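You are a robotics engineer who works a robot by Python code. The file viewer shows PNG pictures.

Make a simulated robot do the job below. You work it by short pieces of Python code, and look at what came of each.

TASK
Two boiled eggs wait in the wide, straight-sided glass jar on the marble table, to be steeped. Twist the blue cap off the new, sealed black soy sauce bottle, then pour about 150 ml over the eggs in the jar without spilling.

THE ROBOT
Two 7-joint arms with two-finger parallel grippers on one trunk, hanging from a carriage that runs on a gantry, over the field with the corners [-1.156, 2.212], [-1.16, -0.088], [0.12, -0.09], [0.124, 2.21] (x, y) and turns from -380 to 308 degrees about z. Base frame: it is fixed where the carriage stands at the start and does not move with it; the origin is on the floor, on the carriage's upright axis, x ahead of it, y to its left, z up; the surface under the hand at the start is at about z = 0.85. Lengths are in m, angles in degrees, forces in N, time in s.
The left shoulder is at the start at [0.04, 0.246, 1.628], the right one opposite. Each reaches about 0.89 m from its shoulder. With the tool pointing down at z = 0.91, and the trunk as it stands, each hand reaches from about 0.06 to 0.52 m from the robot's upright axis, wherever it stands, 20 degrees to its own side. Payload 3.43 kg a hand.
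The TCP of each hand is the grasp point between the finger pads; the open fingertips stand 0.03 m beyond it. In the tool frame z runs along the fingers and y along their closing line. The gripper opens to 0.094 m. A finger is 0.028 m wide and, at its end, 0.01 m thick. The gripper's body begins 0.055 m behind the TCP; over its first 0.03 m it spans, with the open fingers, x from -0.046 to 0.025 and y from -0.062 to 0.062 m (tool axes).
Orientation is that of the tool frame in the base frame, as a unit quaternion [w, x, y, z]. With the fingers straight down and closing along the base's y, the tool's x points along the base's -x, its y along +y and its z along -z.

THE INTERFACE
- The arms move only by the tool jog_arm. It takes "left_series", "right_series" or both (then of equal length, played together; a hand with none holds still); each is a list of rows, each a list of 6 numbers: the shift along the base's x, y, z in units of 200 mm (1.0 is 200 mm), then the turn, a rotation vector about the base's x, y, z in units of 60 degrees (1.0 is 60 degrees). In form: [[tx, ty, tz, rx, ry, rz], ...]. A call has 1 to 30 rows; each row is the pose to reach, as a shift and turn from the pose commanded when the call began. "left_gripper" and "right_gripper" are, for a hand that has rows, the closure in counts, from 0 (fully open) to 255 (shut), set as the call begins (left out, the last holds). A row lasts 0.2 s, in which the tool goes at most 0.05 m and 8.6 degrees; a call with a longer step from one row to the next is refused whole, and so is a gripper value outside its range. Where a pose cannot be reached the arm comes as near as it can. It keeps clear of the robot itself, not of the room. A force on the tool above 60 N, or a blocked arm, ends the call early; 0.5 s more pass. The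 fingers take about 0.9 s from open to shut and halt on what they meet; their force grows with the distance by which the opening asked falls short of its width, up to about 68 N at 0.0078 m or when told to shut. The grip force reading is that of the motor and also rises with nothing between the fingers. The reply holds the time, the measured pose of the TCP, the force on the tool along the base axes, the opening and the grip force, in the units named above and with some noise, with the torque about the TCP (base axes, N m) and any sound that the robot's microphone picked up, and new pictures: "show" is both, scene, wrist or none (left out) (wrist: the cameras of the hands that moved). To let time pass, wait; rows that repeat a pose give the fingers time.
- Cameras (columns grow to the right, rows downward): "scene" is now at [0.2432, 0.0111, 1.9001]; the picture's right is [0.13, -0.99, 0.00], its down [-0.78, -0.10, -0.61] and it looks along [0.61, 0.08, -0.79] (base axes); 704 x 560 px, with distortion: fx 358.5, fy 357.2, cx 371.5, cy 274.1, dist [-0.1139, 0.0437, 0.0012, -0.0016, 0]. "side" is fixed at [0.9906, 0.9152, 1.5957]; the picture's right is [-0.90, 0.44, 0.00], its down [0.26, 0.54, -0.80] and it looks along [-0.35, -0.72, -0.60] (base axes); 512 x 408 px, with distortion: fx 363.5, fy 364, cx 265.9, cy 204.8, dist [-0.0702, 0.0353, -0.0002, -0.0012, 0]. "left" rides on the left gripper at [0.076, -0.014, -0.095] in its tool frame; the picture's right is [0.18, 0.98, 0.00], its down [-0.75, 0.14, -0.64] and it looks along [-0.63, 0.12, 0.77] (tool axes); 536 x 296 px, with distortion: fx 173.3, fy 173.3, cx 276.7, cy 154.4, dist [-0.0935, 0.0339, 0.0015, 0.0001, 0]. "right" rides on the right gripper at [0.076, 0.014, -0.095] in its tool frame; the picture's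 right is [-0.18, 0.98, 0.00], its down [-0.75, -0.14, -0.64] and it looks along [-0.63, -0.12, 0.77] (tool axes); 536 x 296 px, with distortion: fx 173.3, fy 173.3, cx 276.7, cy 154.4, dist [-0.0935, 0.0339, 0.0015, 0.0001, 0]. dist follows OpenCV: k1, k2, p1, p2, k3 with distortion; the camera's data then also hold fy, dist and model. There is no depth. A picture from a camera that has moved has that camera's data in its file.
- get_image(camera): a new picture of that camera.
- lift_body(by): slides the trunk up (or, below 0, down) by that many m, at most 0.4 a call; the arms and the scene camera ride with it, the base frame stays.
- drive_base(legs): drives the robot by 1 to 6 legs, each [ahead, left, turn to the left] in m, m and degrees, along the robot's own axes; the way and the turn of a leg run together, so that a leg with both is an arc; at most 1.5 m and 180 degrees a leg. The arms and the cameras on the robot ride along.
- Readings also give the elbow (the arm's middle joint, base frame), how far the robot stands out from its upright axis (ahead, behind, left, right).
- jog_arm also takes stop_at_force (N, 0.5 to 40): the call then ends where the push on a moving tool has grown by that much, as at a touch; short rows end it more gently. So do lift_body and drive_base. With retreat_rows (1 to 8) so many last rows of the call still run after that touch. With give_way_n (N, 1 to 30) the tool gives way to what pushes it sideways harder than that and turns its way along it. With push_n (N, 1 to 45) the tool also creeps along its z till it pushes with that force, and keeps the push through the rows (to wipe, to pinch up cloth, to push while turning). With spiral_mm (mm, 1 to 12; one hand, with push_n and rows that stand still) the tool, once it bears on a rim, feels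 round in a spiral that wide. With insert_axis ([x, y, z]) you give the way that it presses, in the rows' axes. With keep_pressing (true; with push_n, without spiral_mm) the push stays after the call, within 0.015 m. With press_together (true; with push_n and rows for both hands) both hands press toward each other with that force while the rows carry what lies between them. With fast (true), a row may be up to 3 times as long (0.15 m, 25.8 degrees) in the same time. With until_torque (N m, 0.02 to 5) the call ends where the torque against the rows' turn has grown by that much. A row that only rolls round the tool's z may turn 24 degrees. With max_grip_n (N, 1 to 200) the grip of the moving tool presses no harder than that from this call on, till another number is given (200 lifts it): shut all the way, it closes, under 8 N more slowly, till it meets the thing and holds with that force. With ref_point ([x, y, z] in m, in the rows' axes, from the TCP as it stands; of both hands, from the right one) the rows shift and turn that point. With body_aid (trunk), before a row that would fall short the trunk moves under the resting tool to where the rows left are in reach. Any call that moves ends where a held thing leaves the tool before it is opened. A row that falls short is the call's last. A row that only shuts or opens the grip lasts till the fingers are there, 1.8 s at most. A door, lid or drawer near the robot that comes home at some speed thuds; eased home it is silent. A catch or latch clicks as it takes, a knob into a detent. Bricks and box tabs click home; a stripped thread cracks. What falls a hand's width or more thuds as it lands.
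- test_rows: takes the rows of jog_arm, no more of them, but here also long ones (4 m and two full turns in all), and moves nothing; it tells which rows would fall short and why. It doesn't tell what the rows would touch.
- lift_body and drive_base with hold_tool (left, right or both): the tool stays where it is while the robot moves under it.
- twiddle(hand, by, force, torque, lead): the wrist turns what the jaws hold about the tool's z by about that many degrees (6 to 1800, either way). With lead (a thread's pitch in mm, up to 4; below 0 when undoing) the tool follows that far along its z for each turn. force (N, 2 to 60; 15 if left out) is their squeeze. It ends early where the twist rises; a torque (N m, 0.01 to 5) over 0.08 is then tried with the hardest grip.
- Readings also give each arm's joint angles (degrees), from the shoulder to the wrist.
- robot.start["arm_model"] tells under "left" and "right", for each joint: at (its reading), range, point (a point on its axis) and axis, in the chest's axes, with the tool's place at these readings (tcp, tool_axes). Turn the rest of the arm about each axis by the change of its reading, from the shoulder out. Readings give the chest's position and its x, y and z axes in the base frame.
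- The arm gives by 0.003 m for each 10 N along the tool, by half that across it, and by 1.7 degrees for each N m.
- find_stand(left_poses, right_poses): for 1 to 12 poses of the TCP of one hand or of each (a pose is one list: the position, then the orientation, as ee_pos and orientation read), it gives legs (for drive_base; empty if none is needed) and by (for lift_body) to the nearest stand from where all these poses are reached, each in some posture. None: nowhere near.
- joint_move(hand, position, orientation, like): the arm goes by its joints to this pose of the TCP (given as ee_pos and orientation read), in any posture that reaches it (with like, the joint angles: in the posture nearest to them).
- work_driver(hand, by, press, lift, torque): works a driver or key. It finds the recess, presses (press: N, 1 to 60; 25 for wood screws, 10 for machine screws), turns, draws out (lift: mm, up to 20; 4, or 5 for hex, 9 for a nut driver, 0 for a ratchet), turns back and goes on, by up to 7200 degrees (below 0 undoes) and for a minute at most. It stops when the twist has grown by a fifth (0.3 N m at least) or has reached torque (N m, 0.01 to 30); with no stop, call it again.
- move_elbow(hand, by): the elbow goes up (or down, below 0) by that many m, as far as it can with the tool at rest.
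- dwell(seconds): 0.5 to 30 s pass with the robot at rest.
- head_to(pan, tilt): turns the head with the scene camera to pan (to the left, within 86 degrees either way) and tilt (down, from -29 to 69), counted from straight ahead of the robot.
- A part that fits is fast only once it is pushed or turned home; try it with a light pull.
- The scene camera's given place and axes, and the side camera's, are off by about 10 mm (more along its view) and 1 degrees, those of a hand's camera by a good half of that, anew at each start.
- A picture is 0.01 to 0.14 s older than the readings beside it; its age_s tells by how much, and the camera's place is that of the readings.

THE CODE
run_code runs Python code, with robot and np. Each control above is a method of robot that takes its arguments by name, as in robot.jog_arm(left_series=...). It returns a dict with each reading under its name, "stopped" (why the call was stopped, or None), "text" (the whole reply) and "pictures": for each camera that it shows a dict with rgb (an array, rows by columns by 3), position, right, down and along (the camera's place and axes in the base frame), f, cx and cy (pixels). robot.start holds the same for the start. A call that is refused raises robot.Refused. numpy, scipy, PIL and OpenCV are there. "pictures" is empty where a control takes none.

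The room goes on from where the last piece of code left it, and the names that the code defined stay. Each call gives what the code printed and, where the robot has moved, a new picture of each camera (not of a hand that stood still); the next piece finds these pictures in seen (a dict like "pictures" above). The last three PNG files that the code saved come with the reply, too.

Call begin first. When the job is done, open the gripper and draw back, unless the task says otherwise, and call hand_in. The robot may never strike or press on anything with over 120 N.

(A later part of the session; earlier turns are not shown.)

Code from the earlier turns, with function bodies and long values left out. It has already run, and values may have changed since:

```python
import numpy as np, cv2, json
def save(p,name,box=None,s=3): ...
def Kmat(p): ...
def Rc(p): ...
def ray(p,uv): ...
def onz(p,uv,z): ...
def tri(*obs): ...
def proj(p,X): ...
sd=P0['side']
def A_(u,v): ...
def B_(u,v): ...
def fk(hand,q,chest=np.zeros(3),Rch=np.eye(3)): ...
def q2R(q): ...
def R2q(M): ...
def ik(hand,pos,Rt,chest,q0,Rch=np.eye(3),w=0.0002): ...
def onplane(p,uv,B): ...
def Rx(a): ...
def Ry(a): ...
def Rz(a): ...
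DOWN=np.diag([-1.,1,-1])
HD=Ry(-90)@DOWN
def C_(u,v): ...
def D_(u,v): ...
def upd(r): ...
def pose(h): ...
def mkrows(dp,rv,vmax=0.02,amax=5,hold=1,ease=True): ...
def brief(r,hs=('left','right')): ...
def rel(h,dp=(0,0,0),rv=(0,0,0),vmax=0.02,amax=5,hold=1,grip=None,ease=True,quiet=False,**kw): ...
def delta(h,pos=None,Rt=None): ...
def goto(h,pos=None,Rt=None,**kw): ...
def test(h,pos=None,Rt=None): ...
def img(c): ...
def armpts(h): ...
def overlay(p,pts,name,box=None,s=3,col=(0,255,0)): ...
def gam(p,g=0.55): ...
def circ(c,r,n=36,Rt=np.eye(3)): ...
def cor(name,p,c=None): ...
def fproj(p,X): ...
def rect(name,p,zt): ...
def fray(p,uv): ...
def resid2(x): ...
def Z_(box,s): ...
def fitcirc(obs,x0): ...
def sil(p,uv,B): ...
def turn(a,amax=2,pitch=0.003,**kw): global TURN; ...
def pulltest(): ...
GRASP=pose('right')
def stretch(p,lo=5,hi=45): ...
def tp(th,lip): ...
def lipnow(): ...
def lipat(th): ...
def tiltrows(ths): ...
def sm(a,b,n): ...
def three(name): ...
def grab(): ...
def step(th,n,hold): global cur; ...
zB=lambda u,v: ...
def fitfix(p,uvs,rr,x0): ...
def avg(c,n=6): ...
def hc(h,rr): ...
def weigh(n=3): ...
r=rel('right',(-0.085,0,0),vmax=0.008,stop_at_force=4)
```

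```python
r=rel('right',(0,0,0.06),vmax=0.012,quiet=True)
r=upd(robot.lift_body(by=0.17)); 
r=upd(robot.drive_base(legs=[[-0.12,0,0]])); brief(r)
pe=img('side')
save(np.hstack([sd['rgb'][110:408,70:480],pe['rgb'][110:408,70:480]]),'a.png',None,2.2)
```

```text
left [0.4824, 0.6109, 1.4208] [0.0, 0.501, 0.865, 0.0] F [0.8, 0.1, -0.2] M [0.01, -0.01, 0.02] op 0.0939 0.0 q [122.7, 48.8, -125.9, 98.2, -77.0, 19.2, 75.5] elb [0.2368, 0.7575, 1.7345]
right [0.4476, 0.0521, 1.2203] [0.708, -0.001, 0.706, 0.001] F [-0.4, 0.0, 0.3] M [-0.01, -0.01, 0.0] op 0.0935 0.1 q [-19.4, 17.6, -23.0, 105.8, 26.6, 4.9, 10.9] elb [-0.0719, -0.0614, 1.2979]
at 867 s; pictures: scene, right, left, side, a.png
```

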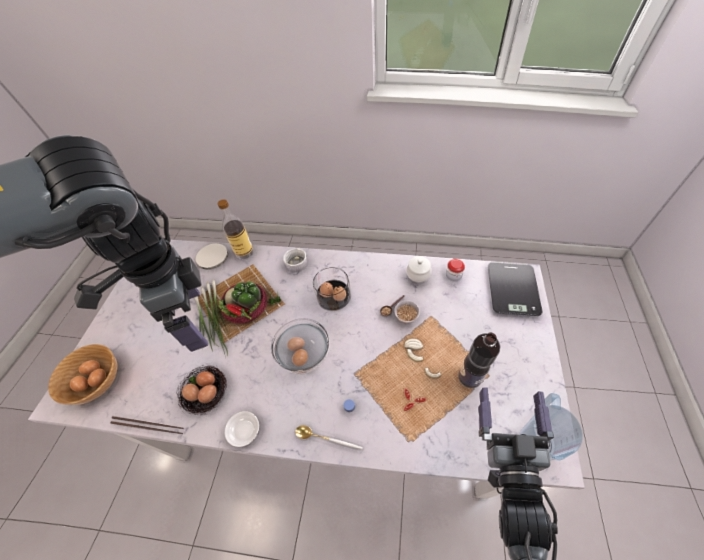

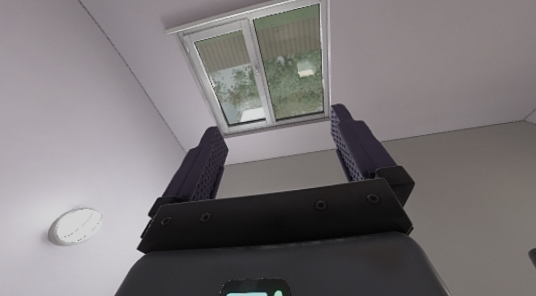

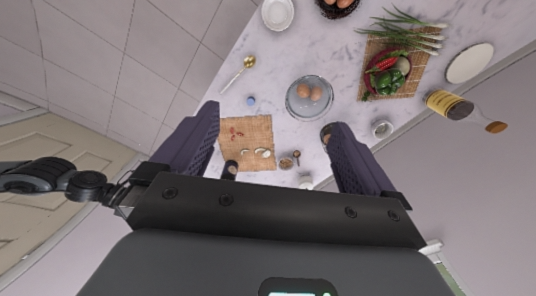

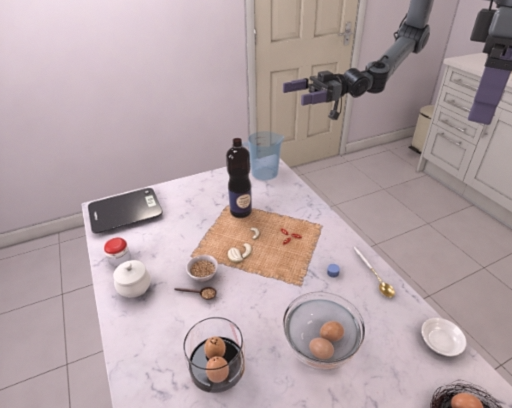

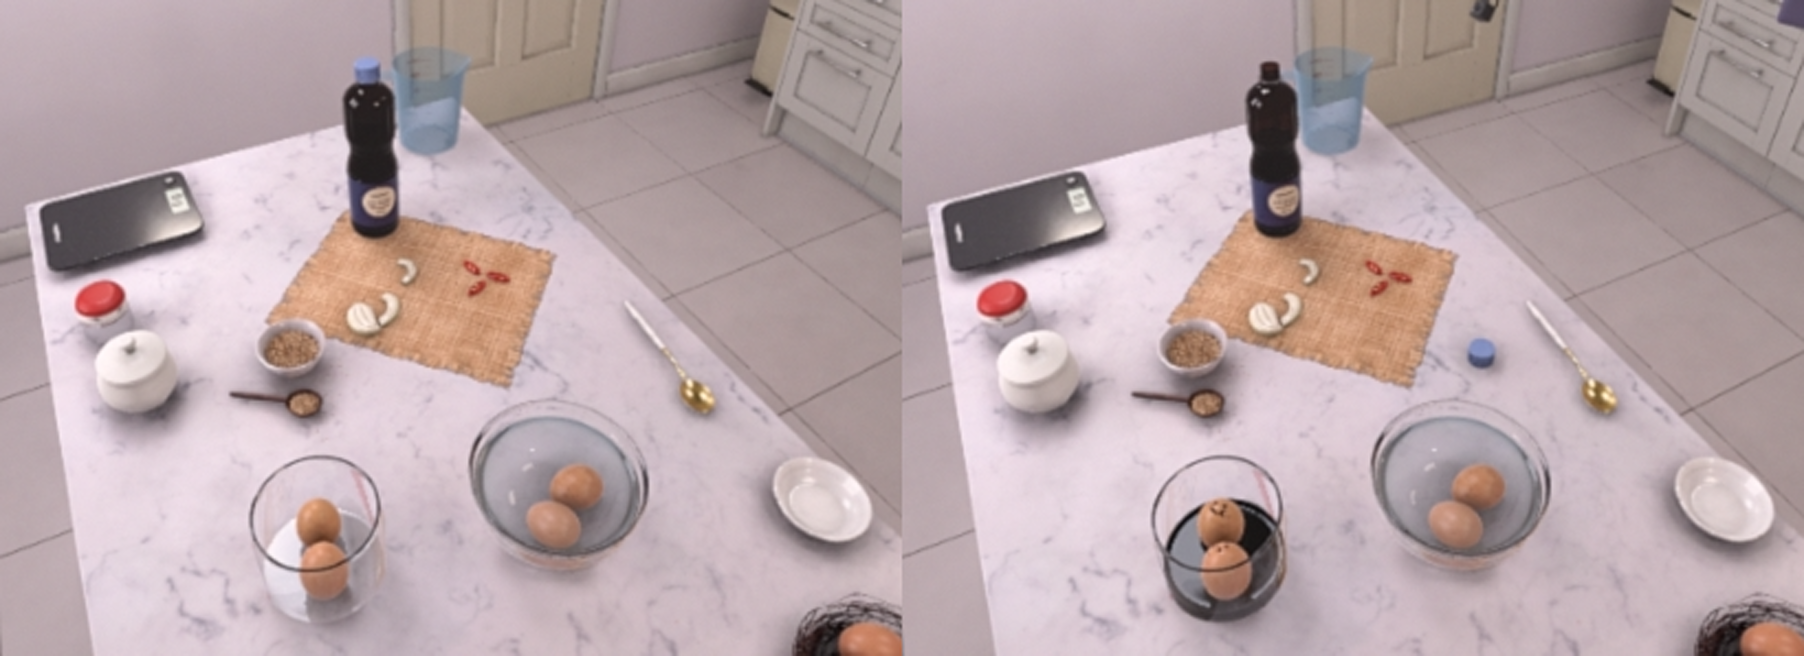

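Request:
hand_in()

```text
Handed in.
```

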